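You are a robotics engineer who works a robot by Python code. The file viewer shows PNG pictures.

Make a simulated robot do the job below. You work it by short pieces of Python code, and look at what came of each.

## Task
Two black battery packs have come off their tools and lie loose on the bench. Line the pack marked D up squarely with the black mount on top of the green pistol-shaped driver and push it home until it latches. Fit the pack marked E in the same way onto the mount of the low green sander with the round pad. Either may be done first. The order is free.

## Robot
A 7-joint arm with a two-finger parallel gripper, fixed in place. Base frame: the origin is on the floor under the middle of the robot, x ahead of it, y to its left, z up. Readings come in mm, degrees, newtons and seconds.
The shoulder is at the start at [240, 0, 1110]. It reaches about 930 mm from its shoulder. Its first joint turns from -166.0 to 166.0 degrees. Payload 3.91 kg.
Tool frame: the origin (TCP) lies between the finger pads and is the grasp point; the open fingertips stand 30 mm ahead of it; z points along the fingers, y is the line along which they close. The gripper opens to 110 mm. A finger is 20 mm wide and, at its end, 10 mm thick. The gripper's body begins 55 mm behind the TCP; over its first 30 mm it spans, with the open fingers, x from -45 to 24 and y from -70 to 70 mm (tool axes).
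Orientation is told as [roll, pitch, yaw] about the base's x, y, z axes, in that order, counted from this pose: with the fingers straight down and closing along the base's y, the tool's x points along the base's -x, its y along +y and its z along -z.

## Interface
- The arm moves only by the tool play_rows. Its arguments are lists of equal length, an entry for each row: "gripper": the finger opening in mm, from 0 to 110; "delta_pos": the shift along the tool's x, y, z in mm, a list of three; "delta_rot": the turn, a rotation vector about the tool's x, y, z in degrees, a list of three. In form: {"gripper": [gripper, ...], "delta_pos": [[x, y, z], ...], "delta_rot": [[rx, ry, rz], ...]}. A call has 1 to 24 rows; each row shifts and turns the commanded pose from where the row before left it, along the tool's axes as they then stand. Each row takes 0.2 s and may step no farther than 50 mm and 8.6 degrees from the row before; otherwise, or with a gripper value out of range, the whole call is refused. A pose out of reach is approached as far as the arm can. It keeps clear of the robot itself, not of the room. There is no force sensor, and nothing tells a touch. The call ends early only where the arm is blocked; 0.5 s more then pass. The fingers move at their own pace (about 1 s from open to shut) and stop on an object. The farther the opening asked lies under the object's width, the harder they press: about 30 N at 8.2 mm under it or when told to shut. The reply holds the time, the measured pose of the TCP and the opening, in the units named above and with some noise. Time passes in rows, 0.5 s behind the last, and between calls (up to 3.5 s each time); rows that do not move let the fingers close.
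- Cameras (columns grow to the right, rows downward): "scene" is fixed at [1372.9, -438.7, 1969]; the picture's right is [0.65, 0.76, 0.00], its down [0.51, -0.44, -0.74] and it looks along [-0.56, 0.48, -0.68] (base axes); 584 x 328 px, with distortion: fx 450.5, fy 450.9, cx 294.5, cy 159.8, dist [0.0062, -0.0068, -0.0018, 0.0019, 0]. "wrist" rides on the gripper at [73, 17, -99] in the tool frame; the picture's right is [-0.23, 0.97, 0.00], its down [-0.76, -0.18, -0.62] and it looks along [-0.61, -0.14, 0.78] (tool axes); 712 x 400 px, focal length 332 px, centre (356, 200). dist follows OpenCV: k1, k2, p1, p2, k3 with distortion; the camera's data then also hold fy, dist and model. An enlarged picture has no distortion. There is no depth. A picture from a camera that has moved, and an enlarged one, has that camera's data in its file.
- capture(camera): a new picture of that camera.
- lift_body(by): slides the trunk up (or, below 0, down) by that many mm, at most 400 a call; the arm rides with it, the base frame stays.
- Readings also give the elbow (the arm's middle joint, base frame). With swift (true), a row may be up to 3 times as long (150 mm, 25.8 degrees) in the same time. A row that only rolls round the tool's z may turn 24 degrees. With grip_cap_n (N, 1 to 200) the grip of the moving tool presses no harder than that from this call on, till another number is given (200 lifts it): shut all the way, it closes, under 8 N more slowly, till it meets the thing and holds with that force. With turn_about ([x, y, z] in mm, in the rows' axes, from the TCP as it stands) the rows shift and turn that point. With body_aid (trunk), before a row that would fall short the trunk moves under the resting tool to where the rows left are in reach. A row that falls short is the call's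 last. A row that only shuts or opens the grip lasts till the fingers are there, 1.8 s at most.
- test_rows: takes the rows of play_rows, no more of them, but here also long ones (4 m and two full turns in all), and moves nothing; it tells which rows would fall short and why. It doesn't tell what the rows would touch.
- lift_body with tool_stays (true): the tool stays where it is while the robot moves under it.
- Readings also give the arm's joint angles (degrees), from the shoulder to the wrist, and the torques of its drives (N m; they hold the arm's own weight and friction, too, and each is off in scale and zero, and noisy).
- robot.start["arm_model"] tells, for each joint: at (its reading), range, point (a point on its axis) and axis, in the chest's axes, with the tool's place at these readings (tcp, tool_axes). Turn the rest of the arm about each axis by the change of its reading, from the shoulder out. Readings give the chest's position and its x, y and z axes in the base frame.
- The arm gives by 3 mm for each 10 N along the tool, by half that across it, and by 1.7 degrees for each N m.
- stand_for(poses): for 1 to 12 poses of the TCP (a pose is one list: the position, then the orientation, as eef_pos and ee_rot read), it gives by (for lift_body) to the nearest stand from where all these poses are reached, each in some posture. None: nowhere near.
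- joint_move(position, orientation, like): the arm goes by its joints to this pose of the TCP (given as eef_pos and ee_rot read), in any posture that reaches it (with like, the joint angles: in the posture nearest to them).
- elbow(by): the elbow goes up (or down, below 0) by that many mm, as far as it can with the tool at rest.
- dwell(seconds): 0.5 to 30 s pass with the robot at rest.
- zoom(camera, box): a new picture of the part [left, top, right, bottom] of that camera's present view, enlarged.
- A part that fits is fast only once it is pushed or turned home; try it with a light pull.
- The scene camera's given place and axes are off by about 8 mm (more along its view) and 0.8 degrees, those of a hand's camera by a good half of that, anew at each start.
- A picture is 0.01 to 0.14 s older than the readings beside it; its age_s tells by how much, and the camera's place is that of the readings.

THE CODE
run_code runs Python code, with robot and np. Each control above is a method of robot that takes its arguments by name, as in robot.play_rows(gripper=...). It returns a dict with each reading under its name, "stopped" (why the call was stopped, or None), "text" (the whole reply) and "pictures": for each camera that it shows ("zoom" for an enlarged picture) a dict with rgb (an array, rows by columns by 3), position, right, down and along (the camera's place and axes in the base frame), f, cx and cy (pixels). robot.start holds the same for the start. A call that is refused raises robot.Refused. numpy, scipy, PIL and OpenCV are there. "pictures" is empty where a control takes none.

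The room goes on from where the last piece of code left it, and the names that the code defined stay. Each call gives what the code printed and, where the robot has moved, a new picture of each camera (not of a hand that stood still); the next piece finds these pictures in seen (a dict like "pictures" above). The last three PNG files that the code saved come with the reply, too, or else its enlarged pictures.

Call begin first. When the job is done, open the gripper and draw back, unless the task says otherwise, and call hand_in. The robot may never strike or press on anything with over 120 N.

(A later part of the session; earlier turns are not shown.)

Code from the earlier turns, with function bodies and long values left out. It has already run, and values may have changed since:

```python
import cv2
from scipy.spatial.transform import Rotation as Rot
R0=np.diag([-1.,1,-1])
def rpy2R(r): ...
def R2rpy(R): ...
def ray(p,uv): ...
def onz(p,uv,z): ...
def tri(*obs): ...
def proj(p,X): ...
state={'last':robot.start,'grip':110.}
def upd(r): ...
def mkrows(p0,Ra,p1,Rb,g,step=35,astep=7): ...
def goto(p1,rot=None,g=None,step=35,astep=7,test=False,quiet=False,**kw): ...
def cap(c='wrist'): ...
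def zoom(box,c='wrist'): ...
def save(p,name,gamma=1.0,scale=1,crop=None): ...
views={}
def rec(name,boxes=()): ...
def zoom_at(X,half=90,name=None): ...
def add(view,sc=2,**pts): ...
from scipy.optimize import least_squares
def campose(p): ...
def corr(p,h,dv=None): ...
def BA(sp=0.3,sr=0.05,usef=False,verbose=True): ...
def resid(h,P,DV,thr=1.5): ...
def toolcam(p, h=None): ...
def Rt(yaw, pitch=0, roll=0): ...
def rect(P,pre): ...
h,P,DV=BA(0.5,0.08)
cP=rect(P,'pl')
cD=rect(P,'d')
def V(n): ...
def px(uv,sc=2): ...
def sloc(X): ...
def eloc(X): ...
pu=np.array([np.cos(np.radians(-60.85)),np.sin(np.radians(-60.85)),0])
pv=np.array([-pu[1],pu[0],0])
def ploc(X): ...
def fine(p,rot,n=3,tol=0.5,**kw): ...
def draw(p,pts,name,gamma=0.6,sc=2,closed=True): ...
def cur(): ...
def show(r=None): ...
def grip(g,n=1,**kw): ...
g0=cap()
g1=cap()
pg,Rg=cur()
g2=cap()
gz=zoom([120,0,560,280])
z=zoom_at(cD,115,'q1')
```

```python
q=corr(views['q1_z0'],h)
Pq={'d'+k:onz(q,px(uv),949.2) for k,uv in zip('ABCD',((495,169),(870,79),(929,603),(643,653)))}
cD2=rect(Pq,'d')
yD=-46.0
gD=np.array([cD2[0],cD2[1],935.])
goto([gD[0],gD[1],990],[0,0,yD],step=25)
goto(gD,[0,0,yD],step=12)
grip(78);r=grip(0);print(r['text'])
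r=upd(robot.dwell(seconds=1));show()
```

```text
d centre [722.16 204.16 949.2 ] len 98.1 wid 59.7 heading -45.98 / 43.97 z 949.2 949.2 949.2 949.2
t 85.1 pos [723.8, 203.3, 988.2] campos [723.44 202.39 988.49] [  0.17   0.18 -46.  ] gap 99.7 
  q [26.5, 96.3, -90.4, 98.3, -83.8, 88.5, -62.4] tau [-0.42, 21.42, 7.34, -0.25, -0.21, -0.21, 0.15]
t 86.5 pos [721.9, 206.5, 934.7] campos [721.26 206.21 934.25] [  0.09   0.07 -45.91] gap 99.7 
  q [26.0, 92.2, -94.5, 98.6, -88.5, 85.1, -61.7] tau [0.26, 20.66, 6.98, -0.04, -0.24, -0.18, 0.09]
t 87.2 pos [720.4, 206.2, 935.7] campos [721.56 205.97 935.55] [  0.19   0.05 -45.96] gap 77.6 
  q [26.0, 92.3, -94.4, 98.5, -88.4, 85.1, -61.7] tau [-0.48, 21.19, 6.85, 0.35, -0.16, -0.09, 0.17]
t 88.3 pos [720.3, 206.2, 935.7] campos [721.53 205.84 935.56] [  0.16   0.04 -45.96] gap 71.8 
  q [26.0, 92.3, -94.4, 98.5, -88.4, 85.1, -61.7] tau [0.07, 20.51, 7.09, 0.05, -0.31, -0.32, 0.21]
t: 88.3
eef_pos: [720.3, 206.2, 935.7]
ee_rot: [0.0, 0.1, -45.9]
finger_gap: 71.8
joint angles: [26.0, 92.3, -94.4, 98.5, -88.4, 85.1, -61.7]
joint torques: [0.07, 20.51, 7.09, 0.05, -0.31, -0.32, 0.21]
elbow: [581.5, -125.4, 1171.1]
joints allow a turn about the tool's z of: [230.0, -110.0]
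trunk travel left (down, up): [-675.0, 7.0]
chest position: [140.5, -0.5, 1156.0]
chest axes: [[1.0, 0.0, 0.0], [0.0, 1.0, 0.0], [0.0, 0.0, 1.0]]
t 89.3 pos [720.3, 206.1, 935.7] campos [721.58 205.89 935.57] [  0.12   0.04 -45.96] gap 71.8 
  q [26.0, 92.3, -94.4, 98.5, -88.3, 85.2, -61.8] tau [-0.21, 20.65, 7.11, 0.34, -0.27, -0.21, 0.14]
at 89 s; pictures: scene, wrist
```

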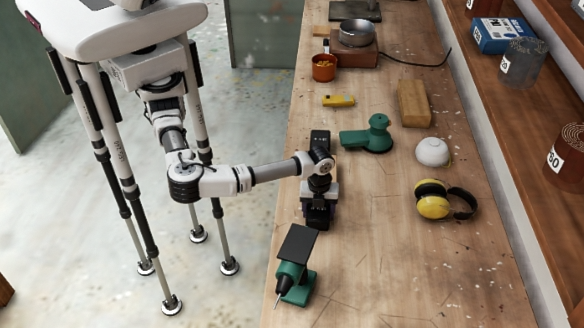

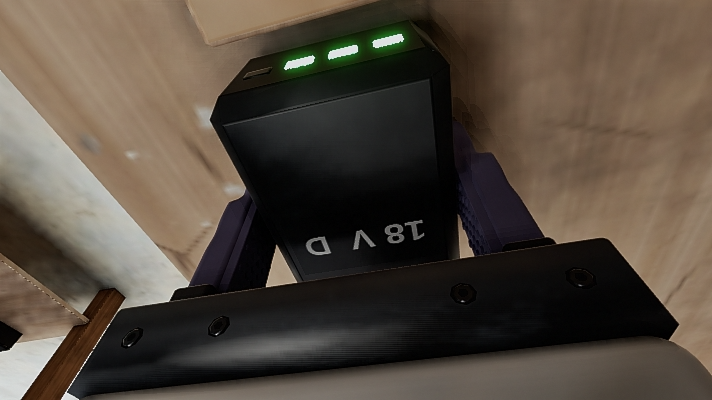

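```python
def gray(p): return cv2.cvtColor(np.asarray(p['rgb']),cv2.COLOR_RGB2GRAY).astype(np.float32)
def track(ref,p,box,m=40):
    l,t,r,b=box;T=gray(ref)[t:b,l:r];l2=max(0,l-m);t2=max(0,t-m)
    I=gray(p)[t2:b+m,l2:r+m]
    c=cv2.matchTemplate(I,T,cv2.TM_CCOEFF_NORMED);y,x=np.unravel_index(c.argmax(),c.shape)
    def sub(a,b_,c_): return 0.5*(a-c_)/(a-2*b_+c_)
    dx=sub(*c[y,x-1:x+2]) if 0<x<c.shape[1]-1 else 0;dy=sub(*c[y-1:y+2,x]) if 0<y<c.shape[0]-1 else 0
    return np.array([x+dx+l2-l,y+dy+t2-t,c.max()])
ref=cap()
BX=[(278,28,410,76),(300,214,432,260)]
def slip(): 
    p=cap();print('  slip px',*[track(ref,p,b) for b in BX]);return p
pg,Rg=cur()
goto(pg+[0,0,8],Rg,step=4);slip()
for i in range(3):
    r=upd(robot.dwell(seconds=1));print(r['finger_gap'],r['joint torques']);slip()
```

```text
t 90.4 pos [720.0, 205.6, 942.8] campos [721.55 206.86 944.35] [  0.08   0.15 -45.83] gap 71.8 
  q [26.0, 92.9, -93.8, 98.5, -87.6, 85.7, -61.8] tau [-0.59, 22.97, 8.2, -0.05, -0.15, -0.05, 0.12]
  slip px [-0.09 -0.13  0.98] [ 0. -0.  1.]
71.8 [-0.52, 23.18, 8.25, -0.16, -0.18, -0.13, 0.15]
  slip px [-0.03 -0.05  0.99] [-0.01 -0.01  1.  ]
71.8 [-0.97, 22.81, 8.22, -0.16, -0.12, -0.14, 0.1]
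  slip px [-0.08 -0.12  0.98] [-0.01 -0.01  1.  ]
71.8 [-0.41, 23.11, 8.08, -0.35, -0.13, -0.17, 0.16]
  slip px [-0.03 -0.02  0.99] [-0.01 -0.01  1.  ]
at 93 s; pictures: scene, wrist
```

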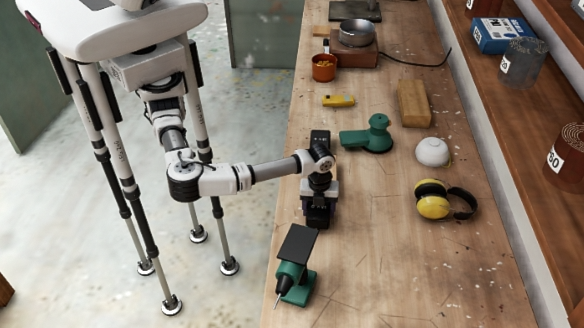

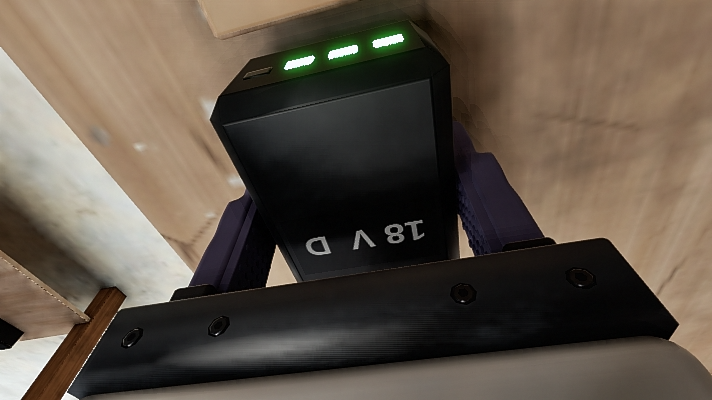

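```python
goto(pg+[0,0,0],Rg,step=4);slip()
r=grip(0,n=3,grip_cap_n=60);slip()
r=upd(robot.dwell(seconds=1));print(r['finger_gap'])
```

```text
t 94.2 pos [721.3, 204.7, 935.4] campos [720.63 205.58 935.73] [  0.11   0.08 -45.86] gap 71.8 
  q [26.1, 92.4, -94.5, 98.6, -88.3, 85.1, -61.8] tau [-0.74, 21.65, 7.42, 0.02, -0.01, -0.05, 0.07]
  slip px [0.01 0.01 0.99] [-0.02 -0.01  1.  ]
t 94.8 pos [721.1, 204.6, 935.4] campos [720.49 205.43 935.65] [  0.07   0.07 -45.86] gap 71.8 
  q [26.1, 92.4, -94.5, 98.6, -88.3, 85.1, -61.8] tau [-0.39, 21.25, 7.64, 0.57, 0.01, -0.21, 0.0]
  slip px [0.01 0.02 0.99] [-0.02 -0.01  1.  ]
71.8
at 96 s; pictures: scene, wrist
```

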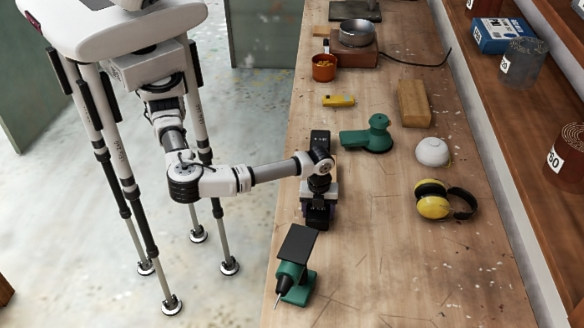

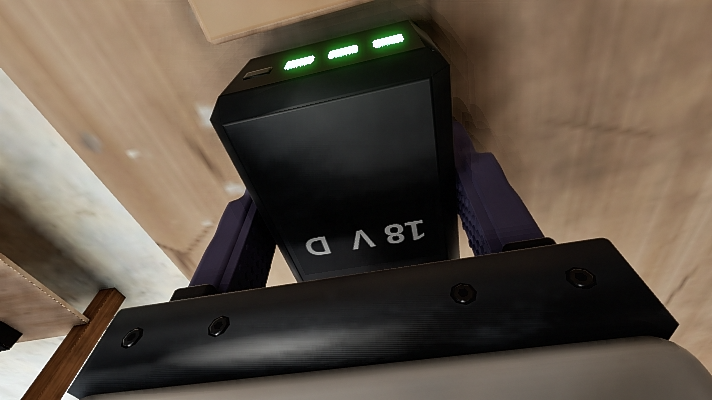

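```python
def rel(d,n=1,rot=(0,0,0),quiet=False,**kw):
    # d in base axes, applied to the commanded pose
    _,R=cur();dl=(R.T@np.array(d,float)/n).tolist()
    r=upd(robot.play_rows(gripper=[float(state['grip'])]*n,delta_pos=[dl]*n,delta_rot=[(np.array(rot)/n).tolist()]*n,**kw))
    if not quiet: show()
    return r
rel([0,0,-2],grip_cap_n=200);slip()
rel([0,0,-2]);slip()
rel([0,0,-2]);slip()
```

```text
t 96.2 pos [721.0, 204.7, 935.4] campos [720.41 205.56 935.64] [  0.08   0.08 -45.85] gap 71.8 
  q [26.1, 92.4, -94.5, 98.6, -88.3, 85.1, -61.8] tau [-1.25, 20.34, 6.23, -0.14, -0.27, -0.08, 0.2]
  slip px [-0.01 -0.01  0.99] [-0.01 -0.01  1.  ]
t 96.6 pos [721.0, 204.7, 935.4] campos [720.44 205.49 935.73] [  0.1    0.08 -45.85] gap 71.8 
  q [26.1, 92.3, -94.5, 98.5, -88.3, 85.1, -61.8] tau [-1.08, 18.13, 4.95, -0.01, 0.06, -0.04, 0.1]
  slip px [-0.04 -0.04  0.99] [-0.01 -0.02  1.  ]
t 97.0 pos [721.1, 204.7, 935.4] campos [720.44 205.49 935.73] [  0.1    0.08 -45.84] gap 71.8 
  q [26.0, 92.3, -94.5, 98.5, -88.3, 85.1, -61.9] tau [-0.29, 15.31, 4.06, 0.83, -0.39, -0.62, 0.09]
  slip px [-0.03 -0.02  0.99] [-0.02 -0.01  1.  ]
at 97 s; pictures: scene, wrist
```

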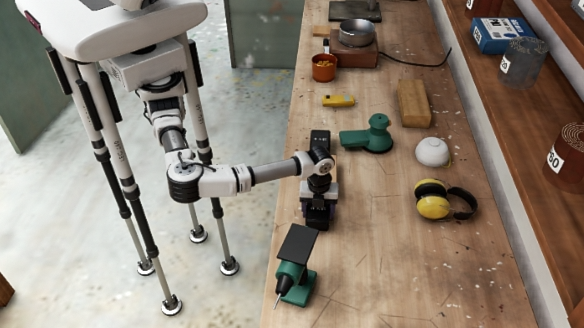

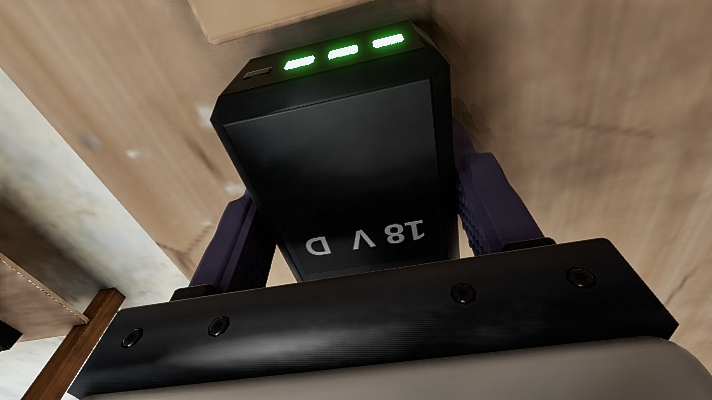

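```python
r=upd(robot.dwell(seconds=0.5));show();slip()
rel([0,0,12],n=4);slip()
for dz in (15,20,25):
    r=rel([0,0,dz],n=int(dz/4));s=slip()
    if r['finger_gap']<70 or abs(track(ref,s,BX[1])[1])>2: print('slipping');break
```

```text
t 97.5 pos [721.1, 204.7, 935.4] campos [720.43 205.58 935.63] [  0.1    0.08 -45.85] gap 71.8 
  q [26.0, 92.3, -94.5, 98.5, -88.3, 85.1, -61.9] tau [-1.69, 16.76, 3.62, -0.42, 0.05, -0.07, 0.31]
  slip px [-0.09 -0.17  0.98] [-0.03 -0.    1.  ]
t 98.7 pos [721.0, 204.3, 940.8] campos [721.12 205.41 941.  ] [  0.     0.05 -45.87] gap 71.8 
  q [26.1, 92.8, -94.0, 98.7, -87.8, 85.5, -61.8] tau [-0.66, 22.86, 8.36, -0.14, -0.17, -0.07, 0.15]
  slip px [-0.02 -0.02  0.99] [-0.02  0.    1.  ]
t 99.6 pos [721.0, 205.9, 955.2] campos [723.07 204.56 954.89] [  0.03   0.05 -45.85] gap 71.8 
  q [26.2, 93.9, -92.9, 98.6, -86.5, 86.5, -61.9] tau [-0.95, 23.56, 8.57, -0.78, -0.08, -0.07, 0.11]
  slip px [-0.08 -0.16  0.97] [-0.02  0.    1.  ]
t 100.9 pos [720.6, 206.4, 974.9] campos [720.92 206.14 976.72] [  0.03   0.03 -45.84] gap 71.8 
  q [26.2, 95.4, -91.2, 98.5, -84.9, 87.8, -62.0] tau [-0.84, 22.69, 8.29, -0.65, -0.16, -0.05, 0.11]
  slip px [-0.   -0.01  0.94] [-0.02 -0.    1.  ]
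t 102.4 pos [721.9, 205.1, 1000.7] campos [ 720.22  206.37 1001.36] [  0.05   0.07 -45.91] gap 71.8 
  q [26.3, 97.3, -89.2, 98.1, -82.7, 89.7, -62.2] tau [-0.46, 22.43, 8.46, -0.83, -0.12, -0.08, 0.09]
  slip px [0.03 0.04 0.86] [-0.02 -0.01  1.  ]
at 102 s; pictures: scene, wrist
```

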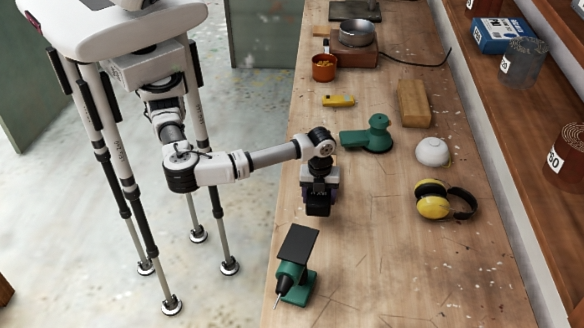

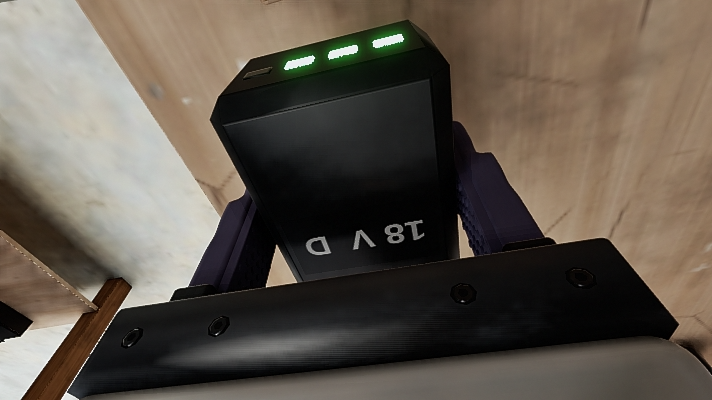

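```python
def avgpose():
    p,R=cur();r=state['last']
    return (p+np.array(r['eef_pos']))/2, Rot.from_matrix([R,rpy2R(r['ee_rot'])]).mean().as_matrix()
cmd={}
cmd['p'],cmd['R']=np.array([721.1,205.8,1001.]),rpy2R([0.05,0.06,-45.86])
def mv(p1,rot=None,step=8,astep=2,quiet=False,ease=True,**kw):
    p0,Ra=cmd['p'],cmd['R'];p1=np.array(p1,float)
    Rb=Ra if rot is None else (rpy2R(rot) if np.shape(rot)==(3,) else rot)
    rv=Rot.from_matrix(Ra.T@Rb).as_rotvec(degrees=True)
    n=int(max(1,np.ceil(np.linalg.norm(p1-p0)/step),np.ceil(np.linalg.norm(rv)/astep)))
    w=np.ones(n)
    if ease and n>=3: w=np.concatenate([[.33,.67],np.ones(n-2),[.67,.33]])
    w/=w.sum()
    dp=[];dr=[];R=Ra.copy()
    for wi in w:
        dp.append((R.T@((p1-p0)*wi)).tolist());dr.append((rv*wi).tolist());R=R@Rot.from_rotvec(rv*wi,degrees=True).as_matrix()
    for i in range(0,len(w),24):
        r=upd(robot.play_rows(gripper=[float(state['grip'])]*len(dp[i:i+24]),delta_pos=dp[i:i+24],delta_rot=dr[i:i+24],**kw))
        if r.get('stopped'):
            cmd['p'],cmd['R']=avgpose();show();return r
    cmd['p'],cmd['R']=p1,Rb
    if not quiet: st()
    return r
def st():
    p,R=avgpose();r=state['last']
    print('t',r['t'],'cmd',cmd['p'],R2rpy(cmd['R']),'meas-cmd',p-cmd['p'],R2rpy(R)-R2rpy(cmd['R']),'gap',r['finger_gap'],'tau',r['joint torques'])
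for z in (1050,1100,1160):
    r=mv([721.1,205.8,z],step=7);s=slip()
    if r['finger_gap']<70 or abs(track(ref,s,BX[1])[1])>2: print('slipping');break
hz=zoom([190,10,470,290]);save(hz,'a.png',0.5,2)
```

```text
t 104.6 cmd [ 721.1  205.8 1050. ] [  0.05   0.06 -45.86] meas-cmd [-0.67 -1.01  0.16] [0.06 0.06 0.02] gap 71.8 tau [-1.03, 23.45, 8.55, -1.89, -0.09, -0.07, 0.08]
  slip px [-0.05  0.02  0.82] [-0.02  0.    1.  ]
t 107.0 cmd [ 721.1  205.8 1100. ] [  0.05   0.06 -45.86] meas-cmd [ 0.66  0.38 -0.12] [ 0.11  0.11 -0.09] gap 71.8 tau [-0.24, 22.85, 8.11, -2.56, -0.06, -0.04, 0.13]
  slip px [0.01 0.01 0.79] [-0.02 -0.    1.  ]
t 109.5 cmd [ 721.1  205.8 1160. ] [  0.05   0.06 -45.86] meas-cmd [0.78 0.1  0.63] [ 0.06  0.12 -0.  ] gap 71.8 tau [-0.4, 22.88, 7.54, -2.73, -0.17, -0.07, 0.18]
  slip px [0.09 0.13 0.81] [-0.02 -0.    1.  ]
at 110 s; pictures: scene, wrist, a.png
```

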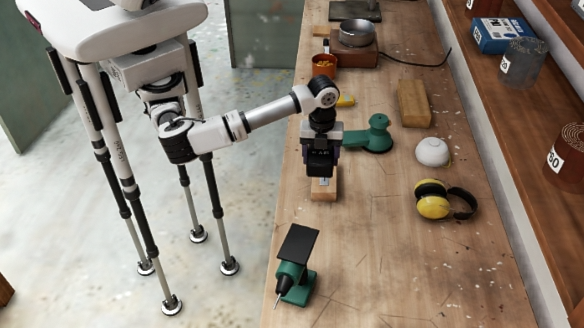

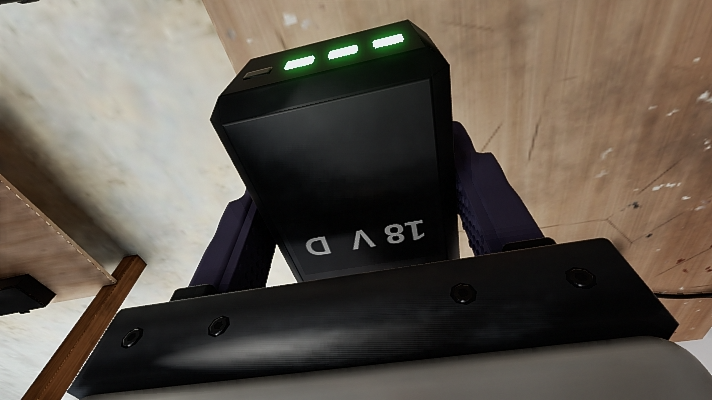

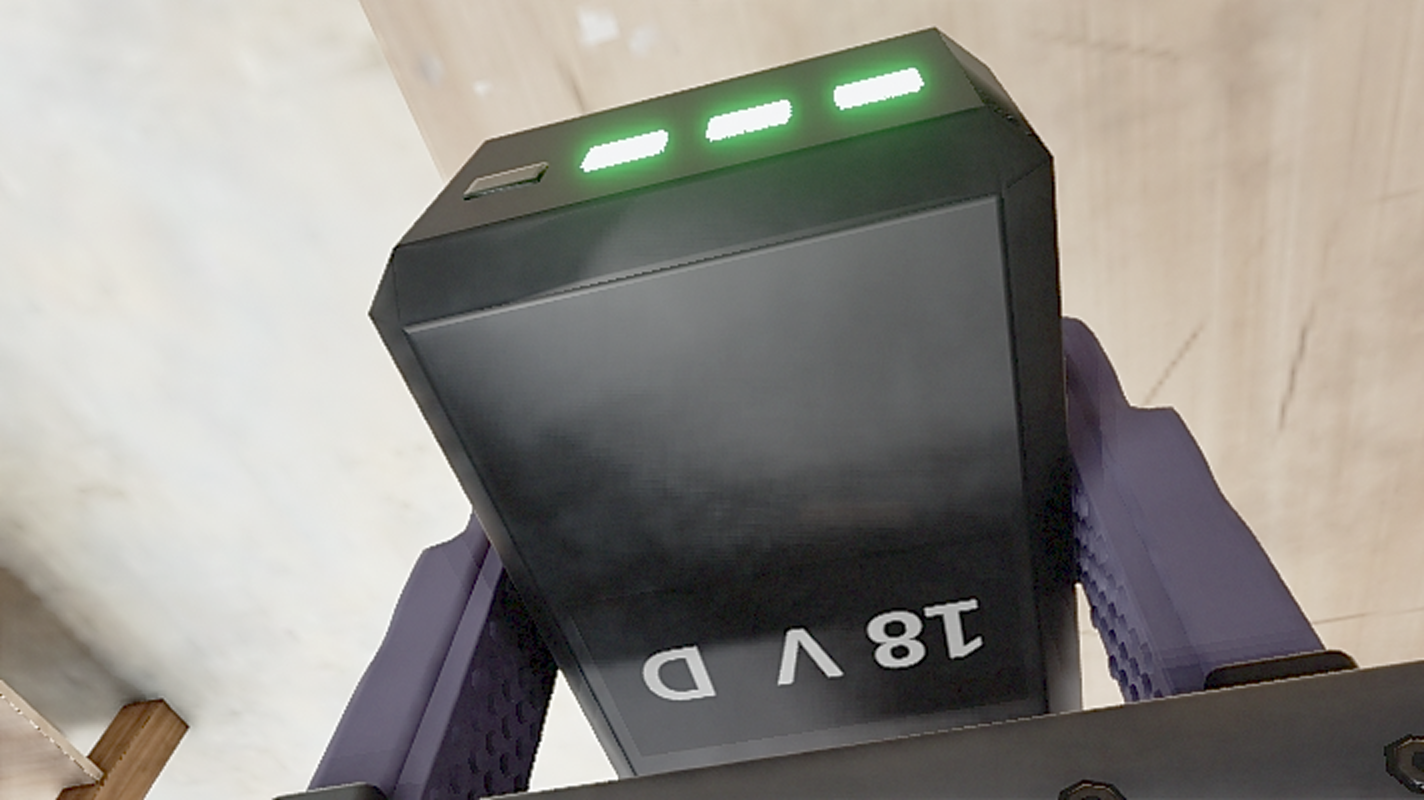

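```python
def yawR(y): return Rot.from_euler('z',y,degrees=True).as_matrix()
q=corr(views['q1_z0'],h)
txt=[yawR(-45.98).T@(onz(q,px(uv),949.3)-cD2) for uv in ((871,432),(677,474),(736,415))]
print(txt)
MP=np.array([(-49,-30,0),(-49,30,0),(-55,-30,-6),(-55,30,-6),(-55,-30,-44),(-55,30,-44),(-49,-36,-6),(-49,36,-6)],float)
def inhand(z,M,uv):
    tc=toolcam(z,h);uv=np.array([px(u) for u in uv])
    def f(x):
        R=Rot.from_rotvec(x[3:],degrees=True).as_matrix()@R0
        return (proj(tc,M@R.T+x[:3])-uv).ravel()
    s=least_squares(f,[0,0,-13,0,0,0]);print('in hand',s.x,'res',s.fun)
    return s.x[:3],Rot.from_rotvec(s.x[3:],degrees=True).as_matrix()@R0
tD,RD=inhand(hz,np.vstack([MP,txt]),[(403,328),(1000,194),(397,247),(983,106),(486,141),(936,28),(369,315),(1053,157),(985,646),(715,695),(795,631)])
```

```text
[array([ 8.87, 22.94,  0.1 ]), array([  9.61, -13.58,   0.1 ]), array([ 0.3, -0.5,  0.1])]
in hand [ -1.77   0.15 -14.46  -0.12  -0.38   0.18] res [-0.29 -0.34  0.44 -0.76 -1.6   0.69  0.49  0.82  0.71  0.45 -0.35  0.52 -0.02 -0.39 -0.03  0.41  0.49  0.34  0.42 -0.83 -0.03 -1.1 ]
at 110 s; pictures: none, as the robot has not moved
```

```python
def tool_for(top_centre,yaw,t,Rp):
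    Rw=yawR(yaw)@Rp.T
    return np.array(top_centre)-Rw@t,Rw
yP=-60.87
pT,RT=tool_for(cP+[0,0,50],yP,tD,RD);print(pT,R2rpy(RT))
RT=rpy2R([0,0,R2rpy(RT)[2]])
pre=pT-28*pu;pre[2]=1160
mv(pre,RT,step=10);slip()
p=cap()
plate=[cP+a*pu+b*pv for a,b in ((-53.3,-34.2),(-53.3,34.2),(53.3,34.2),(53.3,-34.2))]
draw(corr(p,h),[(plate,(255,0,0))],'a.png',0.5)
```

```text
[ 867.36   -0.99 1131.71] [ -0.12   0.38 -60.69]
t 115.3 cmd [ 853.72   23.47 1160.  ] [  0.     0.   -60.69] meas-cmd [ 0.06 -0.08 -0.18] [-0.23  0.04  0.04] gap 71.8 tau [-0.5, 28.56, 6.73, -1.88, -0.22, -0.09, 0.06]
  slip px [0.08 0.08 0.87] [-0.02 -0.    0.99]
at 115 s; pictures: scene, wrist, a.png
```

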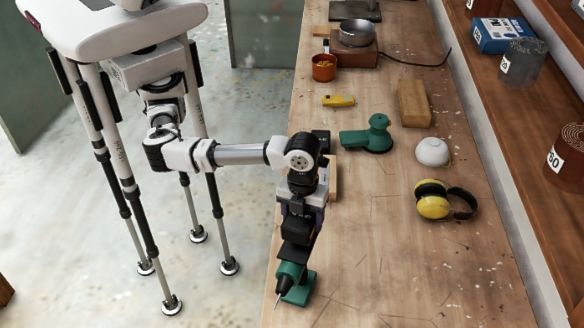

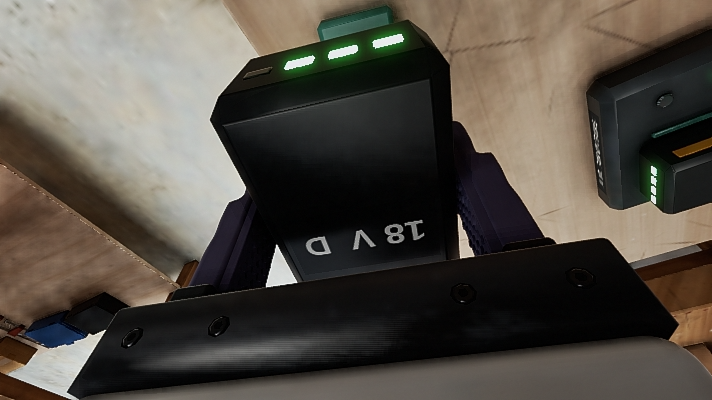

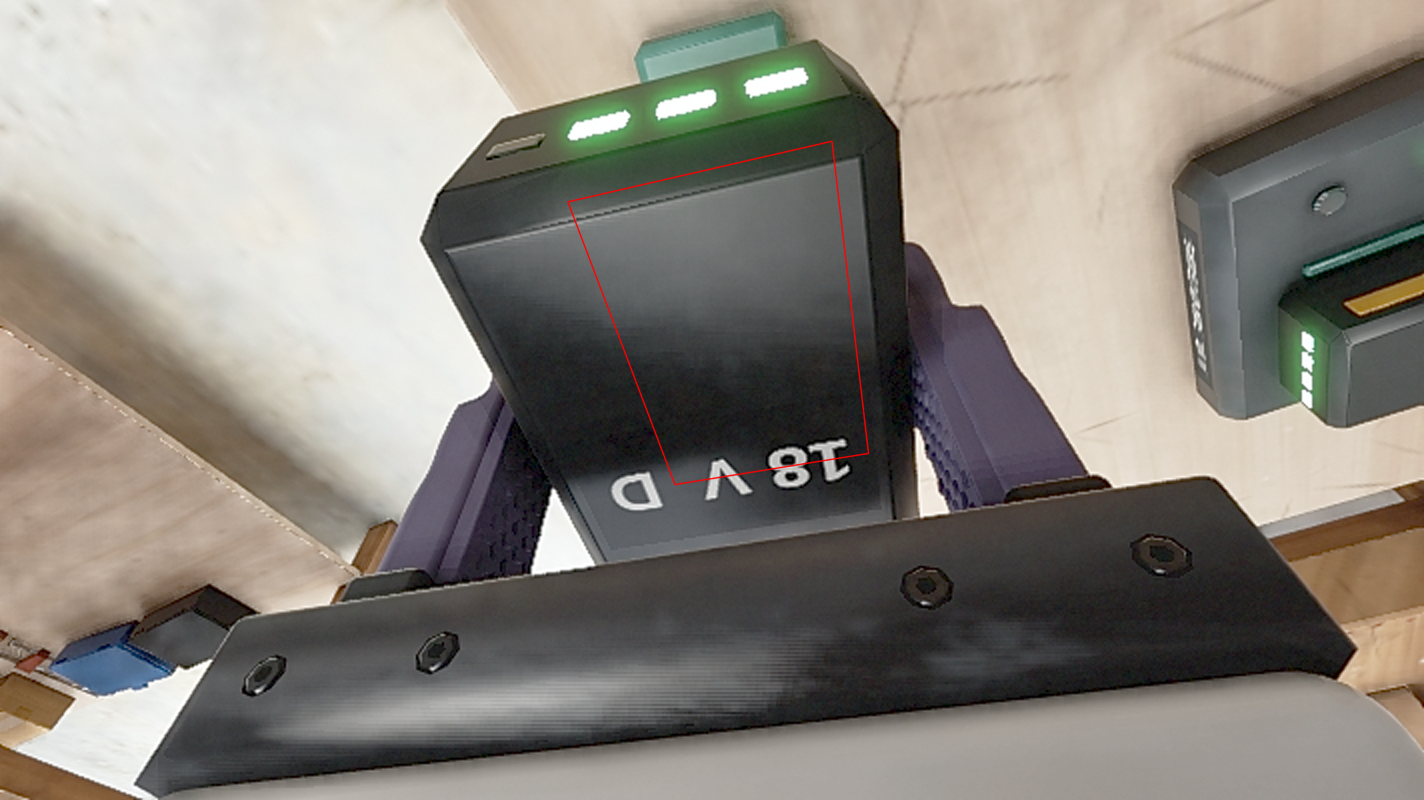

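```python
pp=pT+14*pu;pp[2]=1145
mv([pp[0],pp[1],1160],step=8);mv(pp,step=5);upd(robot.dwell(seconds=0.5))
az=zoom([230,0,444,120]);draw(corr(az,h),[(plate,(255,0,0))],'a.png',0.5)
sz=zoom([255,200,345,310],'scene');save(sz,'b.png',0.6,2)
```

```text
t 117.2 cmd [ 874.18  -13.22 1160.  ] [  0.     0.   -60.69] meas-cmd [ 0.88 -0.2   0.53] [-0.17 -0.02 -0.  ] gap 71.8 tau [-1.31, 29.23, 5.91, -1.55, -0.15, -0.08, 0.06]
t 118.7 cmd [ 874.18  -13.22 1145.  ] [  0.     0.   -60.69] meas-cmd [-0.42 -0.   -0.04] [-0.25  0.01  0.07] gap 71.8 tau [-0.19, 28.9, 6.65, -1.08, -0.23, -0.13, 0.2]
at 119 s; pictures: scene, wrist, a.png, b.png
```

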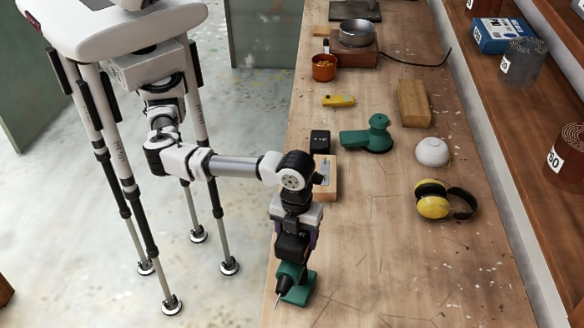

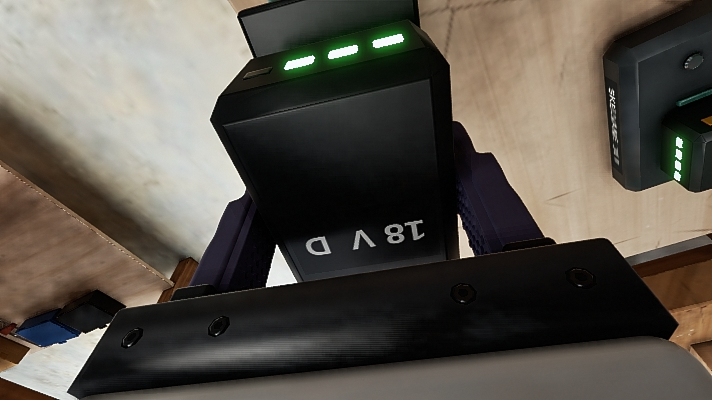

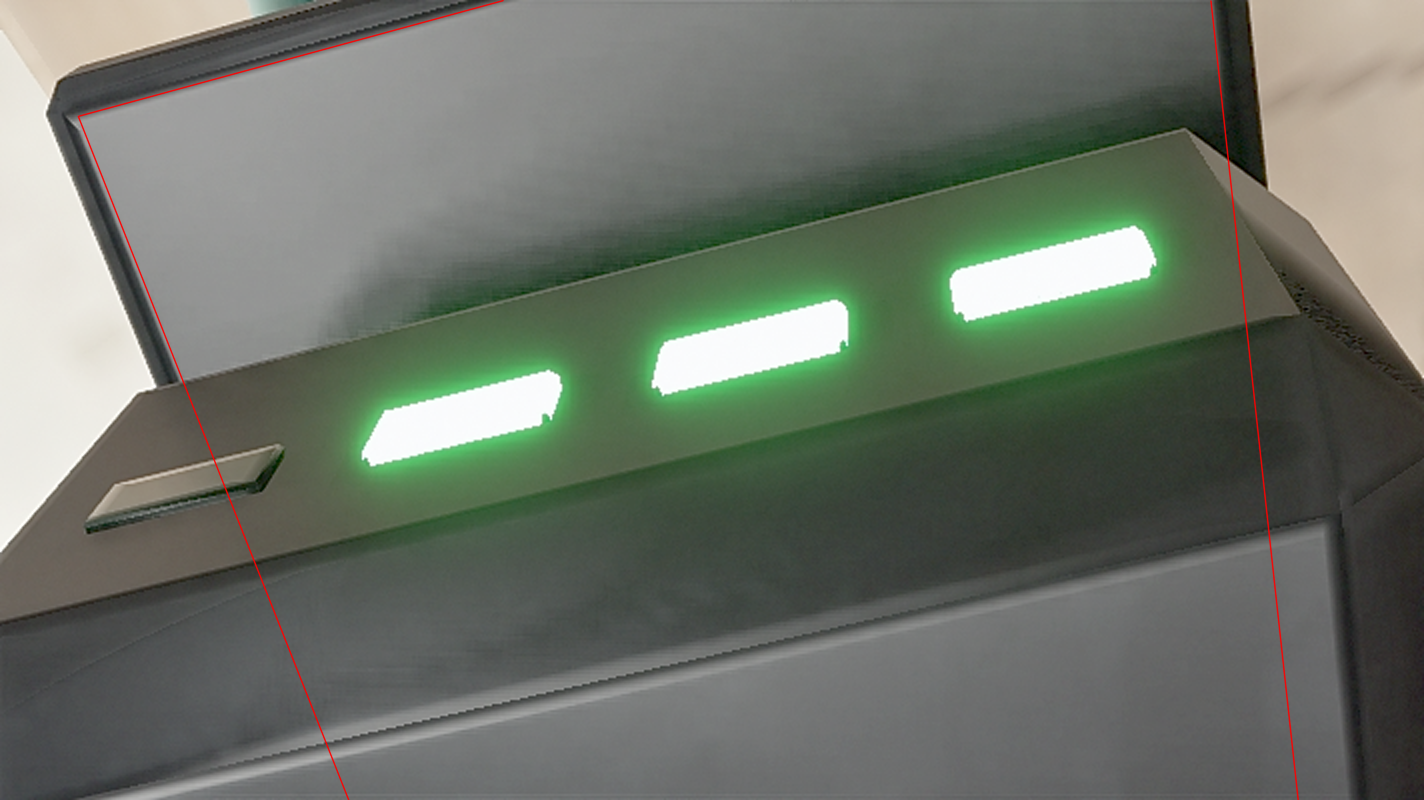

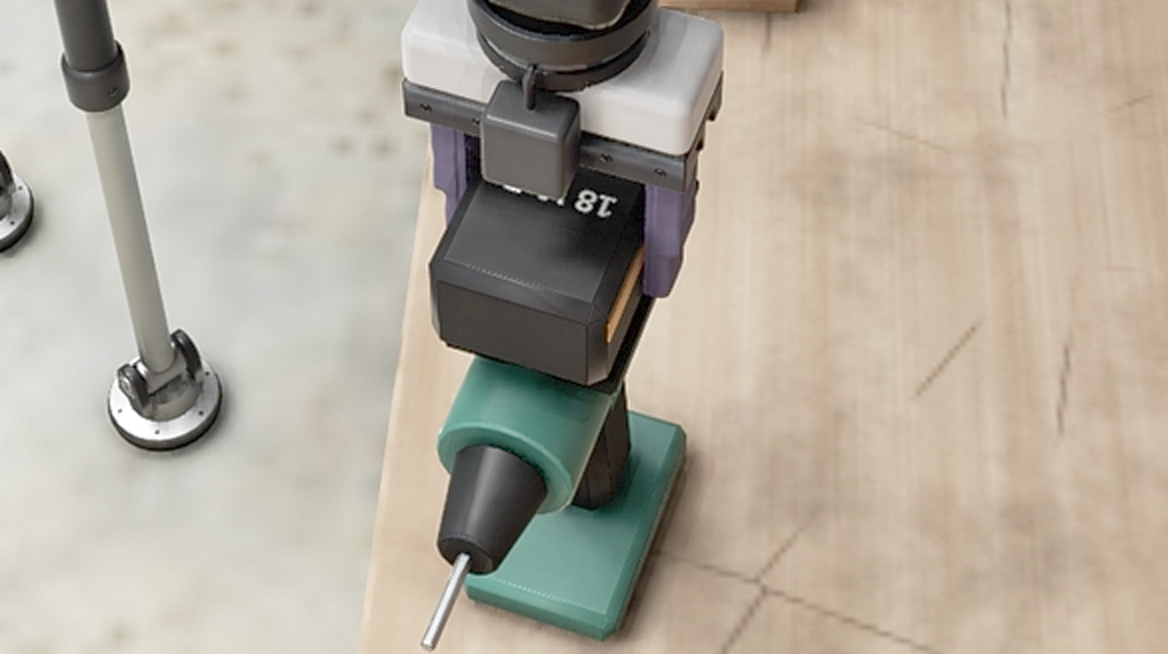

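```python
def tau(n=3):
    T=[]
    for i in range(n): T.append(upd(robot.dwell(seconds=0.5))['joint torques'])
    return np.mean(T,0)
AM=robot.start['arm_model']
def jac(r=None):
    r=r or state['last'];q=np.array(r['joint angles']);dq=q-np.array(AM['at'])
    pts=np.array(AM['point'],float);ax=np.array(AM['axis'],float);tcp=np.array(AM['tcp'],float)
    for i in range(7):
        R=Rot.from_rotvec(ax[i]/np.linalg.norm(ax[i])*np.radians(dq[i])).as_matrix()
        for j in range(i+1,7): pts[j]=pts[i]+R@(pts[j]-pts[i]);ax[j]=R@ax[j]
        tcp=pts[i]+R@(tcp-pts[i])
    return np.array([np.cross(ax[i],tcp-pts[i])/1000 for i in range(7)]),ax
def force(T,T0):
    J,ax=jac();return np.linalg.lstsq(J,-(T-T0),rcond=None)[0]  # force on the tool
mv([pT[0],pT[1],1145],step=5)
mv([pT[0],pT[1],1137],step=3);T0=tau(4);print(T0,jac()[0][:,2])
for z in (1134,1132,1130):
    mv([pT[0],pT[1],z],step=1.5,quiet=True);T=tau();st();print('   F',force(T,T0));slip()
```

```text
t 120.7 cmd [ 867.36   -0.99 1145.  ] [  0.     0.   -60.69] meas-cmd [0.34 0.53 0.28] [-0.19 -0.01  0.05] gap 71.8 tau [-0.06, 28.84, 6.84, -1.08, -0.21, -0.15, 0.16]
t 122.1 cmd [ 867.36   -0.99 1137.  ] [  0.     0.   -60.69] meas-cmd [-0.7  -0.68 -0.55] [-0.22 -0.02  0.02] gap 71.8 tau [-1.03, 28.57, 6.5, -1.78, -0.23, -0.16, 0.08]
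[-0.51 29.    6.77 -1.45 -0.16 -0.1   0.13] [-0.    0.53  0.32 -0.06  0.    0.   -0.  ]
t 126.5 cmd [ 867.36   -0.99 1134.  ] [  0.     0.   -60.69] meas-cmd [-0.44 -0.81 -0.56] [-0.24 -0.01  0.05] gap 71.8 tau [-0.39, 28.53, 6.66, -1.66, -0.18, -0.11, 0.14]
   F [-0.34 -0.01  0.42]
  slip px [-0.11 -0.17  0.96] [-0.02 -0.01  0.99]
t 128.6 cmd [ 867.36   -0.99 1132.  ] [  0.     0.   -60.69] meas-cmd [-0.11 -0.18  1.43] [ 0.    0.05 -0.07] gap 71.8 tau [-0.62, 26.55, 5.72, -0.86, -0.17, -0.03, 0.14]
   F [ 0.42 -0.37  4.53]
  slip px [-0.09 -0.14  0.97] [-0.02 -0.    0.99]
t 130.6 cmd [ 867.36   -0.99 1130.  ] [  0.     0.   -60.69] meas-cmd [-0.56 -0.05  3.42] [ 0.08  0.05 -0.06] gap 71.8 tau [0.51, 23.14, 4.62, -0.29, -0.1, 0.47, 0.14]
   F [3.14 0.57 9.91]
  slip px [-0.14 -0.19  0.96] [-0.01 -0.01  0.99]
at 131 s; pictures: scene, wrist
```

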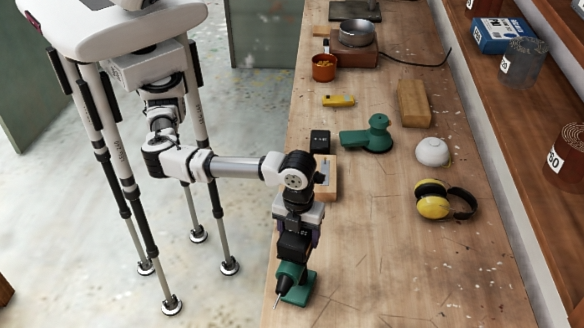

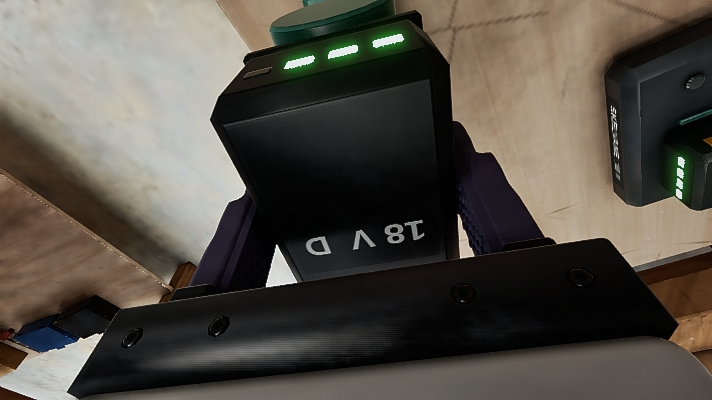

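```python
a0=zoom([230,0,444,120]);save(a0,'a.png',0.5,2)
for z in (1128,1126,1124,1122):
    mv([pT[0],pT[1],z],step=1.5,quiet=True);T=tau(2);st();print('   F',force(T,T0));s=slip()
    if abs(track(ref,s,BX[1])[1])>4: break
a1=zoom([230,0,444,120]);save(a1,'b.png',0.5,2)
sz=zoom([255,200,345,310],'scene');save(sz,'c.png',0.6,2)
```

```text
t 132.1 cmd [ 867.36   -0.99 1128.  ] [  0.     0.   -60.69] meas-cmd [-0.6  -0.05  5.42] [ 0.09  0.   -0.06] gap 71.8 tau [0.1, 21.74, 4.23, -0.29, -0.03, 0.51, 0.12]
   F [ 3.1   0.39 11.91]
  slip px [-0.09 -0.14  0.97] [-0.01 -0.01  0.99]
t 133.6 cmd [ 867.36   -0.99 1126.  ] [  0.     0.   -60.69] meas-cmd [-0.53 -0.01  7.43] [ 0.07  0.   -0.06] gap 71.8 tau [-0.85, 19.52, 3.37, 0.2, 0.09, 0.15, 0.16]
   F [ 2.23 -1.44 15.77]
  slip px [-0.06 -0.07  0.97] [-0.02 -0.01  0.99]
t 135.4 cmd [ 867.36   -0.99 1124.  ] [  0.     0.   -60.69] meas-cmd [-0.61 -0.01  9.43] [ 0.08 -0.   -0.06] gap 71.8 tau [-0.7, 15.67, 1.89, 1.29, 0.39, 0.43, 0.16]
   F [ 4.63 -1.62 22.29]
  slip px [-0.1  -0.18  0.96] [-0.01 -0.    0.99]
t 136.9 cmd [ 867.36   -0.99 1122.  ] [  0.     0.   -60.69] meas-cmd [-0.62  0.03 11.43] [ 0.07 -0.   -0.06] gap 71.8 tau [-1.25, 14.83, 1.59, 1.52, 0.46, 0.31, 0.22]
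   F [ 4.15 -2.24 24.14]
  slip px [-0.01 -0.02  0.97] [-0.02 -0.    0.99]
at 137 s; pictures: scene, wrist, a.png, b.png, c.png
```

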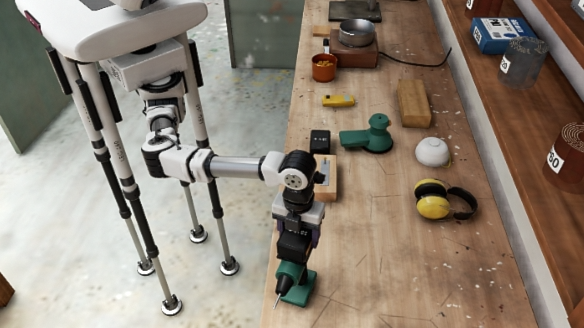

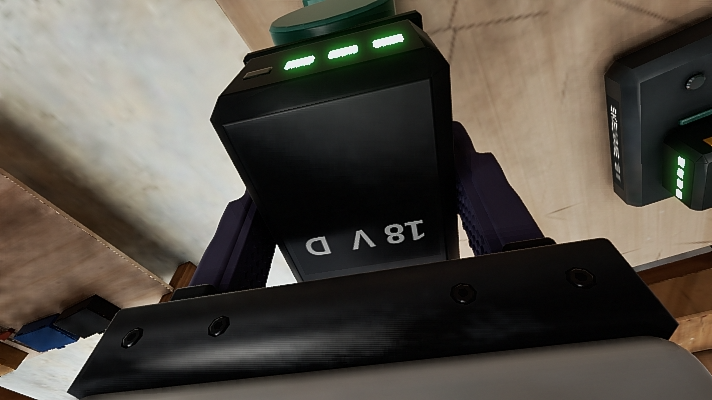

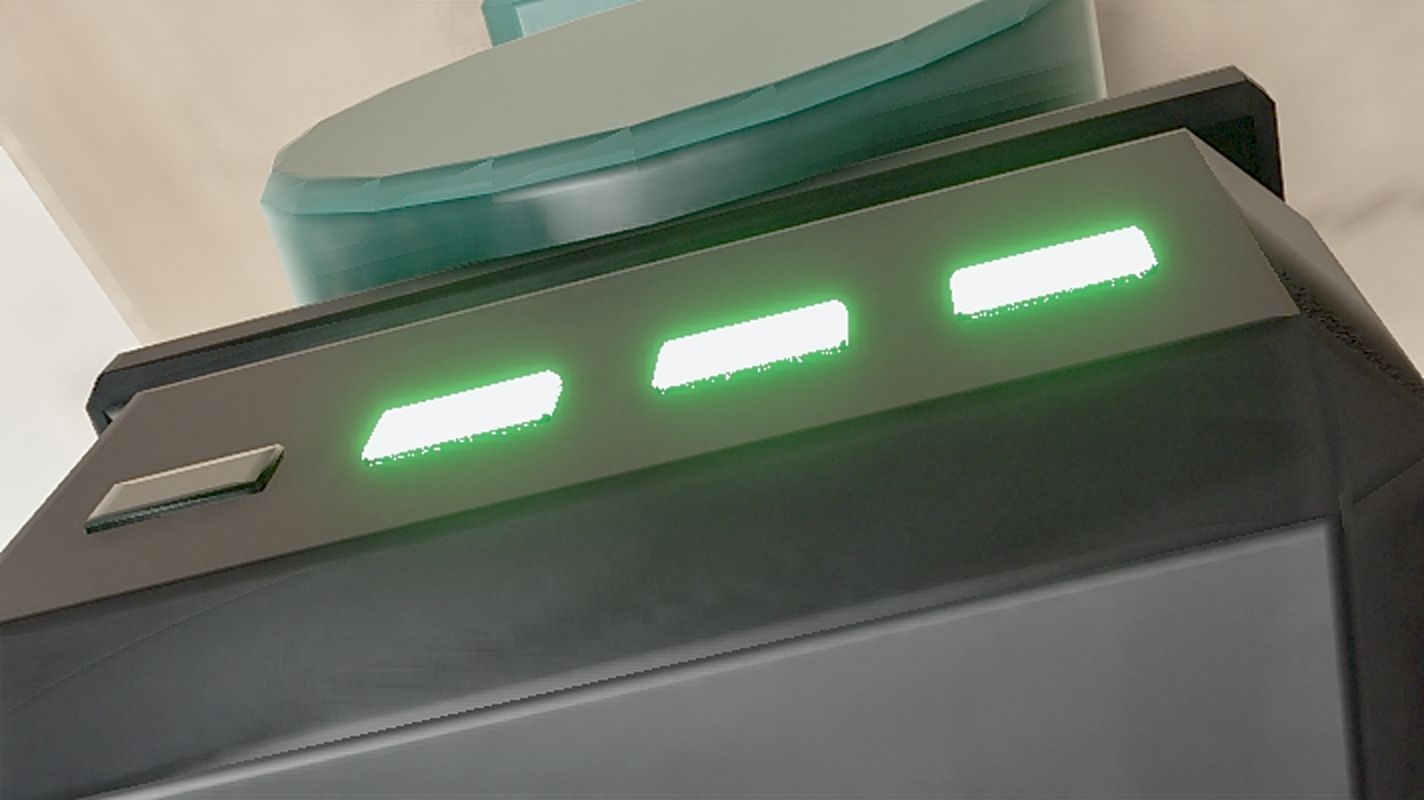

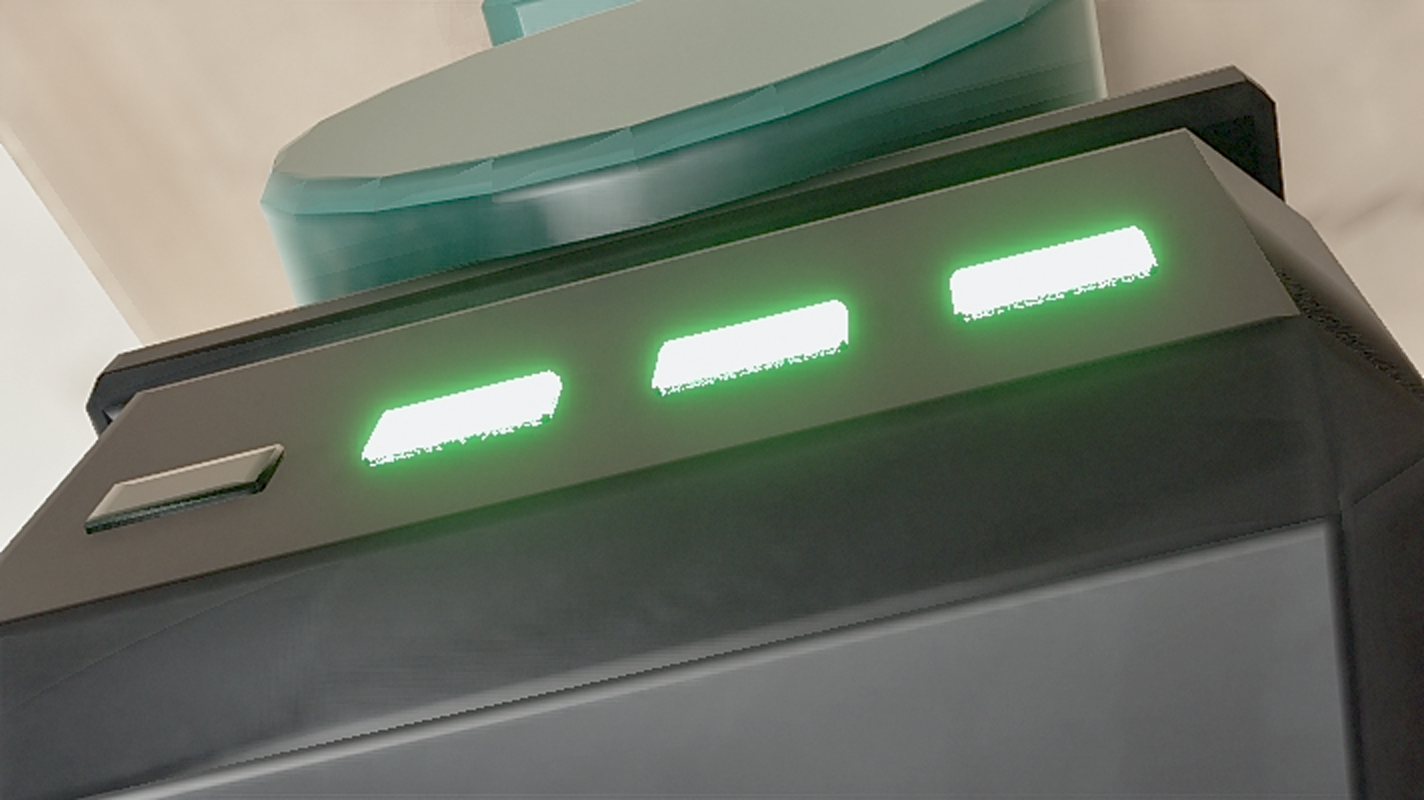

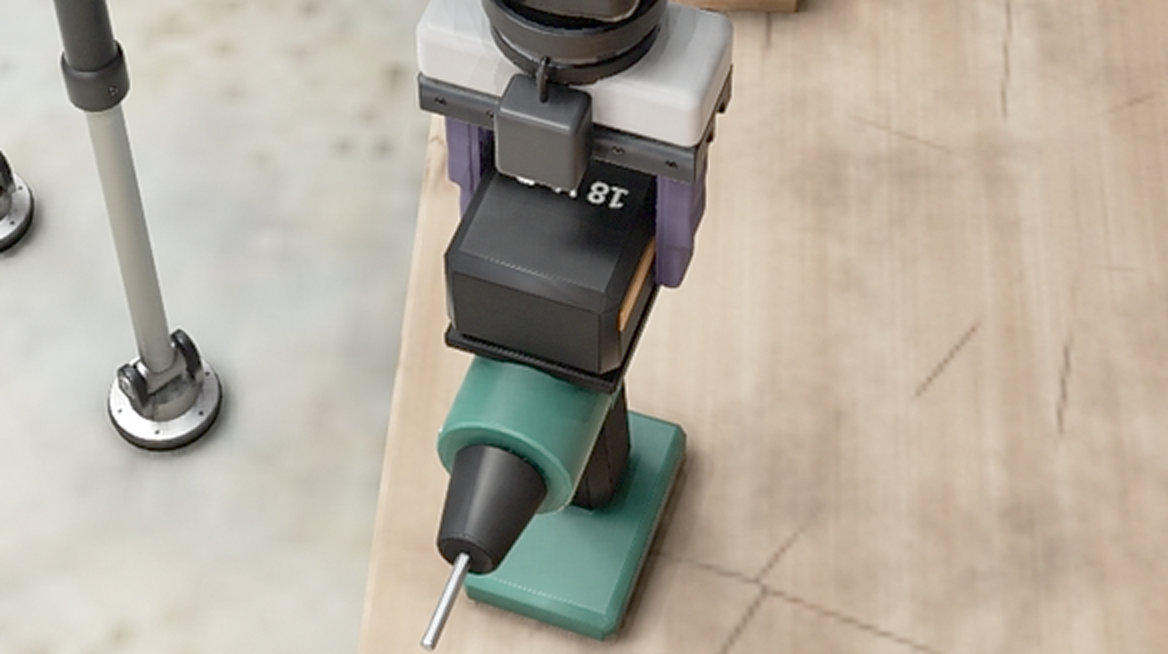

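```python
PB=[(250,110,460,330),(1120,20,1300,130)]
def platemove(r0,p): return [track(r0,p,(130,40,330,110),m=30),track(r0,p,(560,25,650,58),m=24)]
for z in (1130,1133,1135,1137):
    mv([pT[0],pT[1],z],step=1.5,quiet=True);T=tau(2);st();print('   F',force(T,T0));s=slip()
    a2=zoom([230,0,444,120]);print('   plate',platemove(a1,a2))
save(a2,'a.png',0.5,2)
```

```text
t 139.6 cmd [ 867.36   -0.99 1130.  ] [  0.     0.   -60.69] meas-cmd [-0.6   0.02  3.43] [ 0.01 -0.   -0.07] gap 71.8 tau [-0.77, 23.53, 4.72, -0.48, -0.1, -0.05, 0.15]
   F [ 0.81 -0.73  9.1 ]
  slip px [0.09 0.07 0.98] [-0.03  0.    0.99]
   plate [array([0.01, 0.  , 1.  ]), array([-0.02,  0.02,  1.  ])]
t 141.2 cmd [ 867.36   -0.99 1133.  ] [  0.     0.   -60.69] meas-cmd [-0.42  0.06  0.43] [-0.01  0.   -0.07] gap 71.8 tau [-0.5, 27.7, 6.31, -1.44, -0.34, -0.19, 0.1]
   F [-1.16 -0.31  2.25]
  slip px [-0.09 -0.11  0.97] [-0.03  0.01  0.99]
   plate [array([0., 0., 1.]), array([-0.02,  0.03,  1.  ])]
t 143.1 cmd [ 867.36   -0.99 1135.  ] [  0.     0.   -60.69] meas-cmd [-0.16 -0.31 -1.43] [-0.02  0.15 -0.05] gap 71.8 tau [-0.02, 31.13, 7.37, -2.2, -0.61, -0.06, 0.15]
   F [-0.89  1.25 -3.65]
  slip px [-0.04 -0.02  0.97] [-0.03  0.    0.99]
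   plate [array([0., 0., 1.]), array([-0.02,  0.02,  1.  ])]
t 145.0 cmd [ 867.36   -0.99 1137.  ] [  0.     0.   -60.69] meas-cmd [ 0.82 -1.3  -3.26] [-0.1   0.27 -0.05] gap 71.8 tau [-0.59, 35.11, 8.57, -2.15, -0.33, -0.05, 0.15]
   F [ 0.07  0.66 -9.92]
  slip px [-0.07 -0.07  0.97] [-0.03  0.    0.99]
   plate [array([-0.02, -0.01,  1.  ]), array([-0.01,  0.01,  1.  ])]
at 145 s; pictures: scene, wrist, a.png
```

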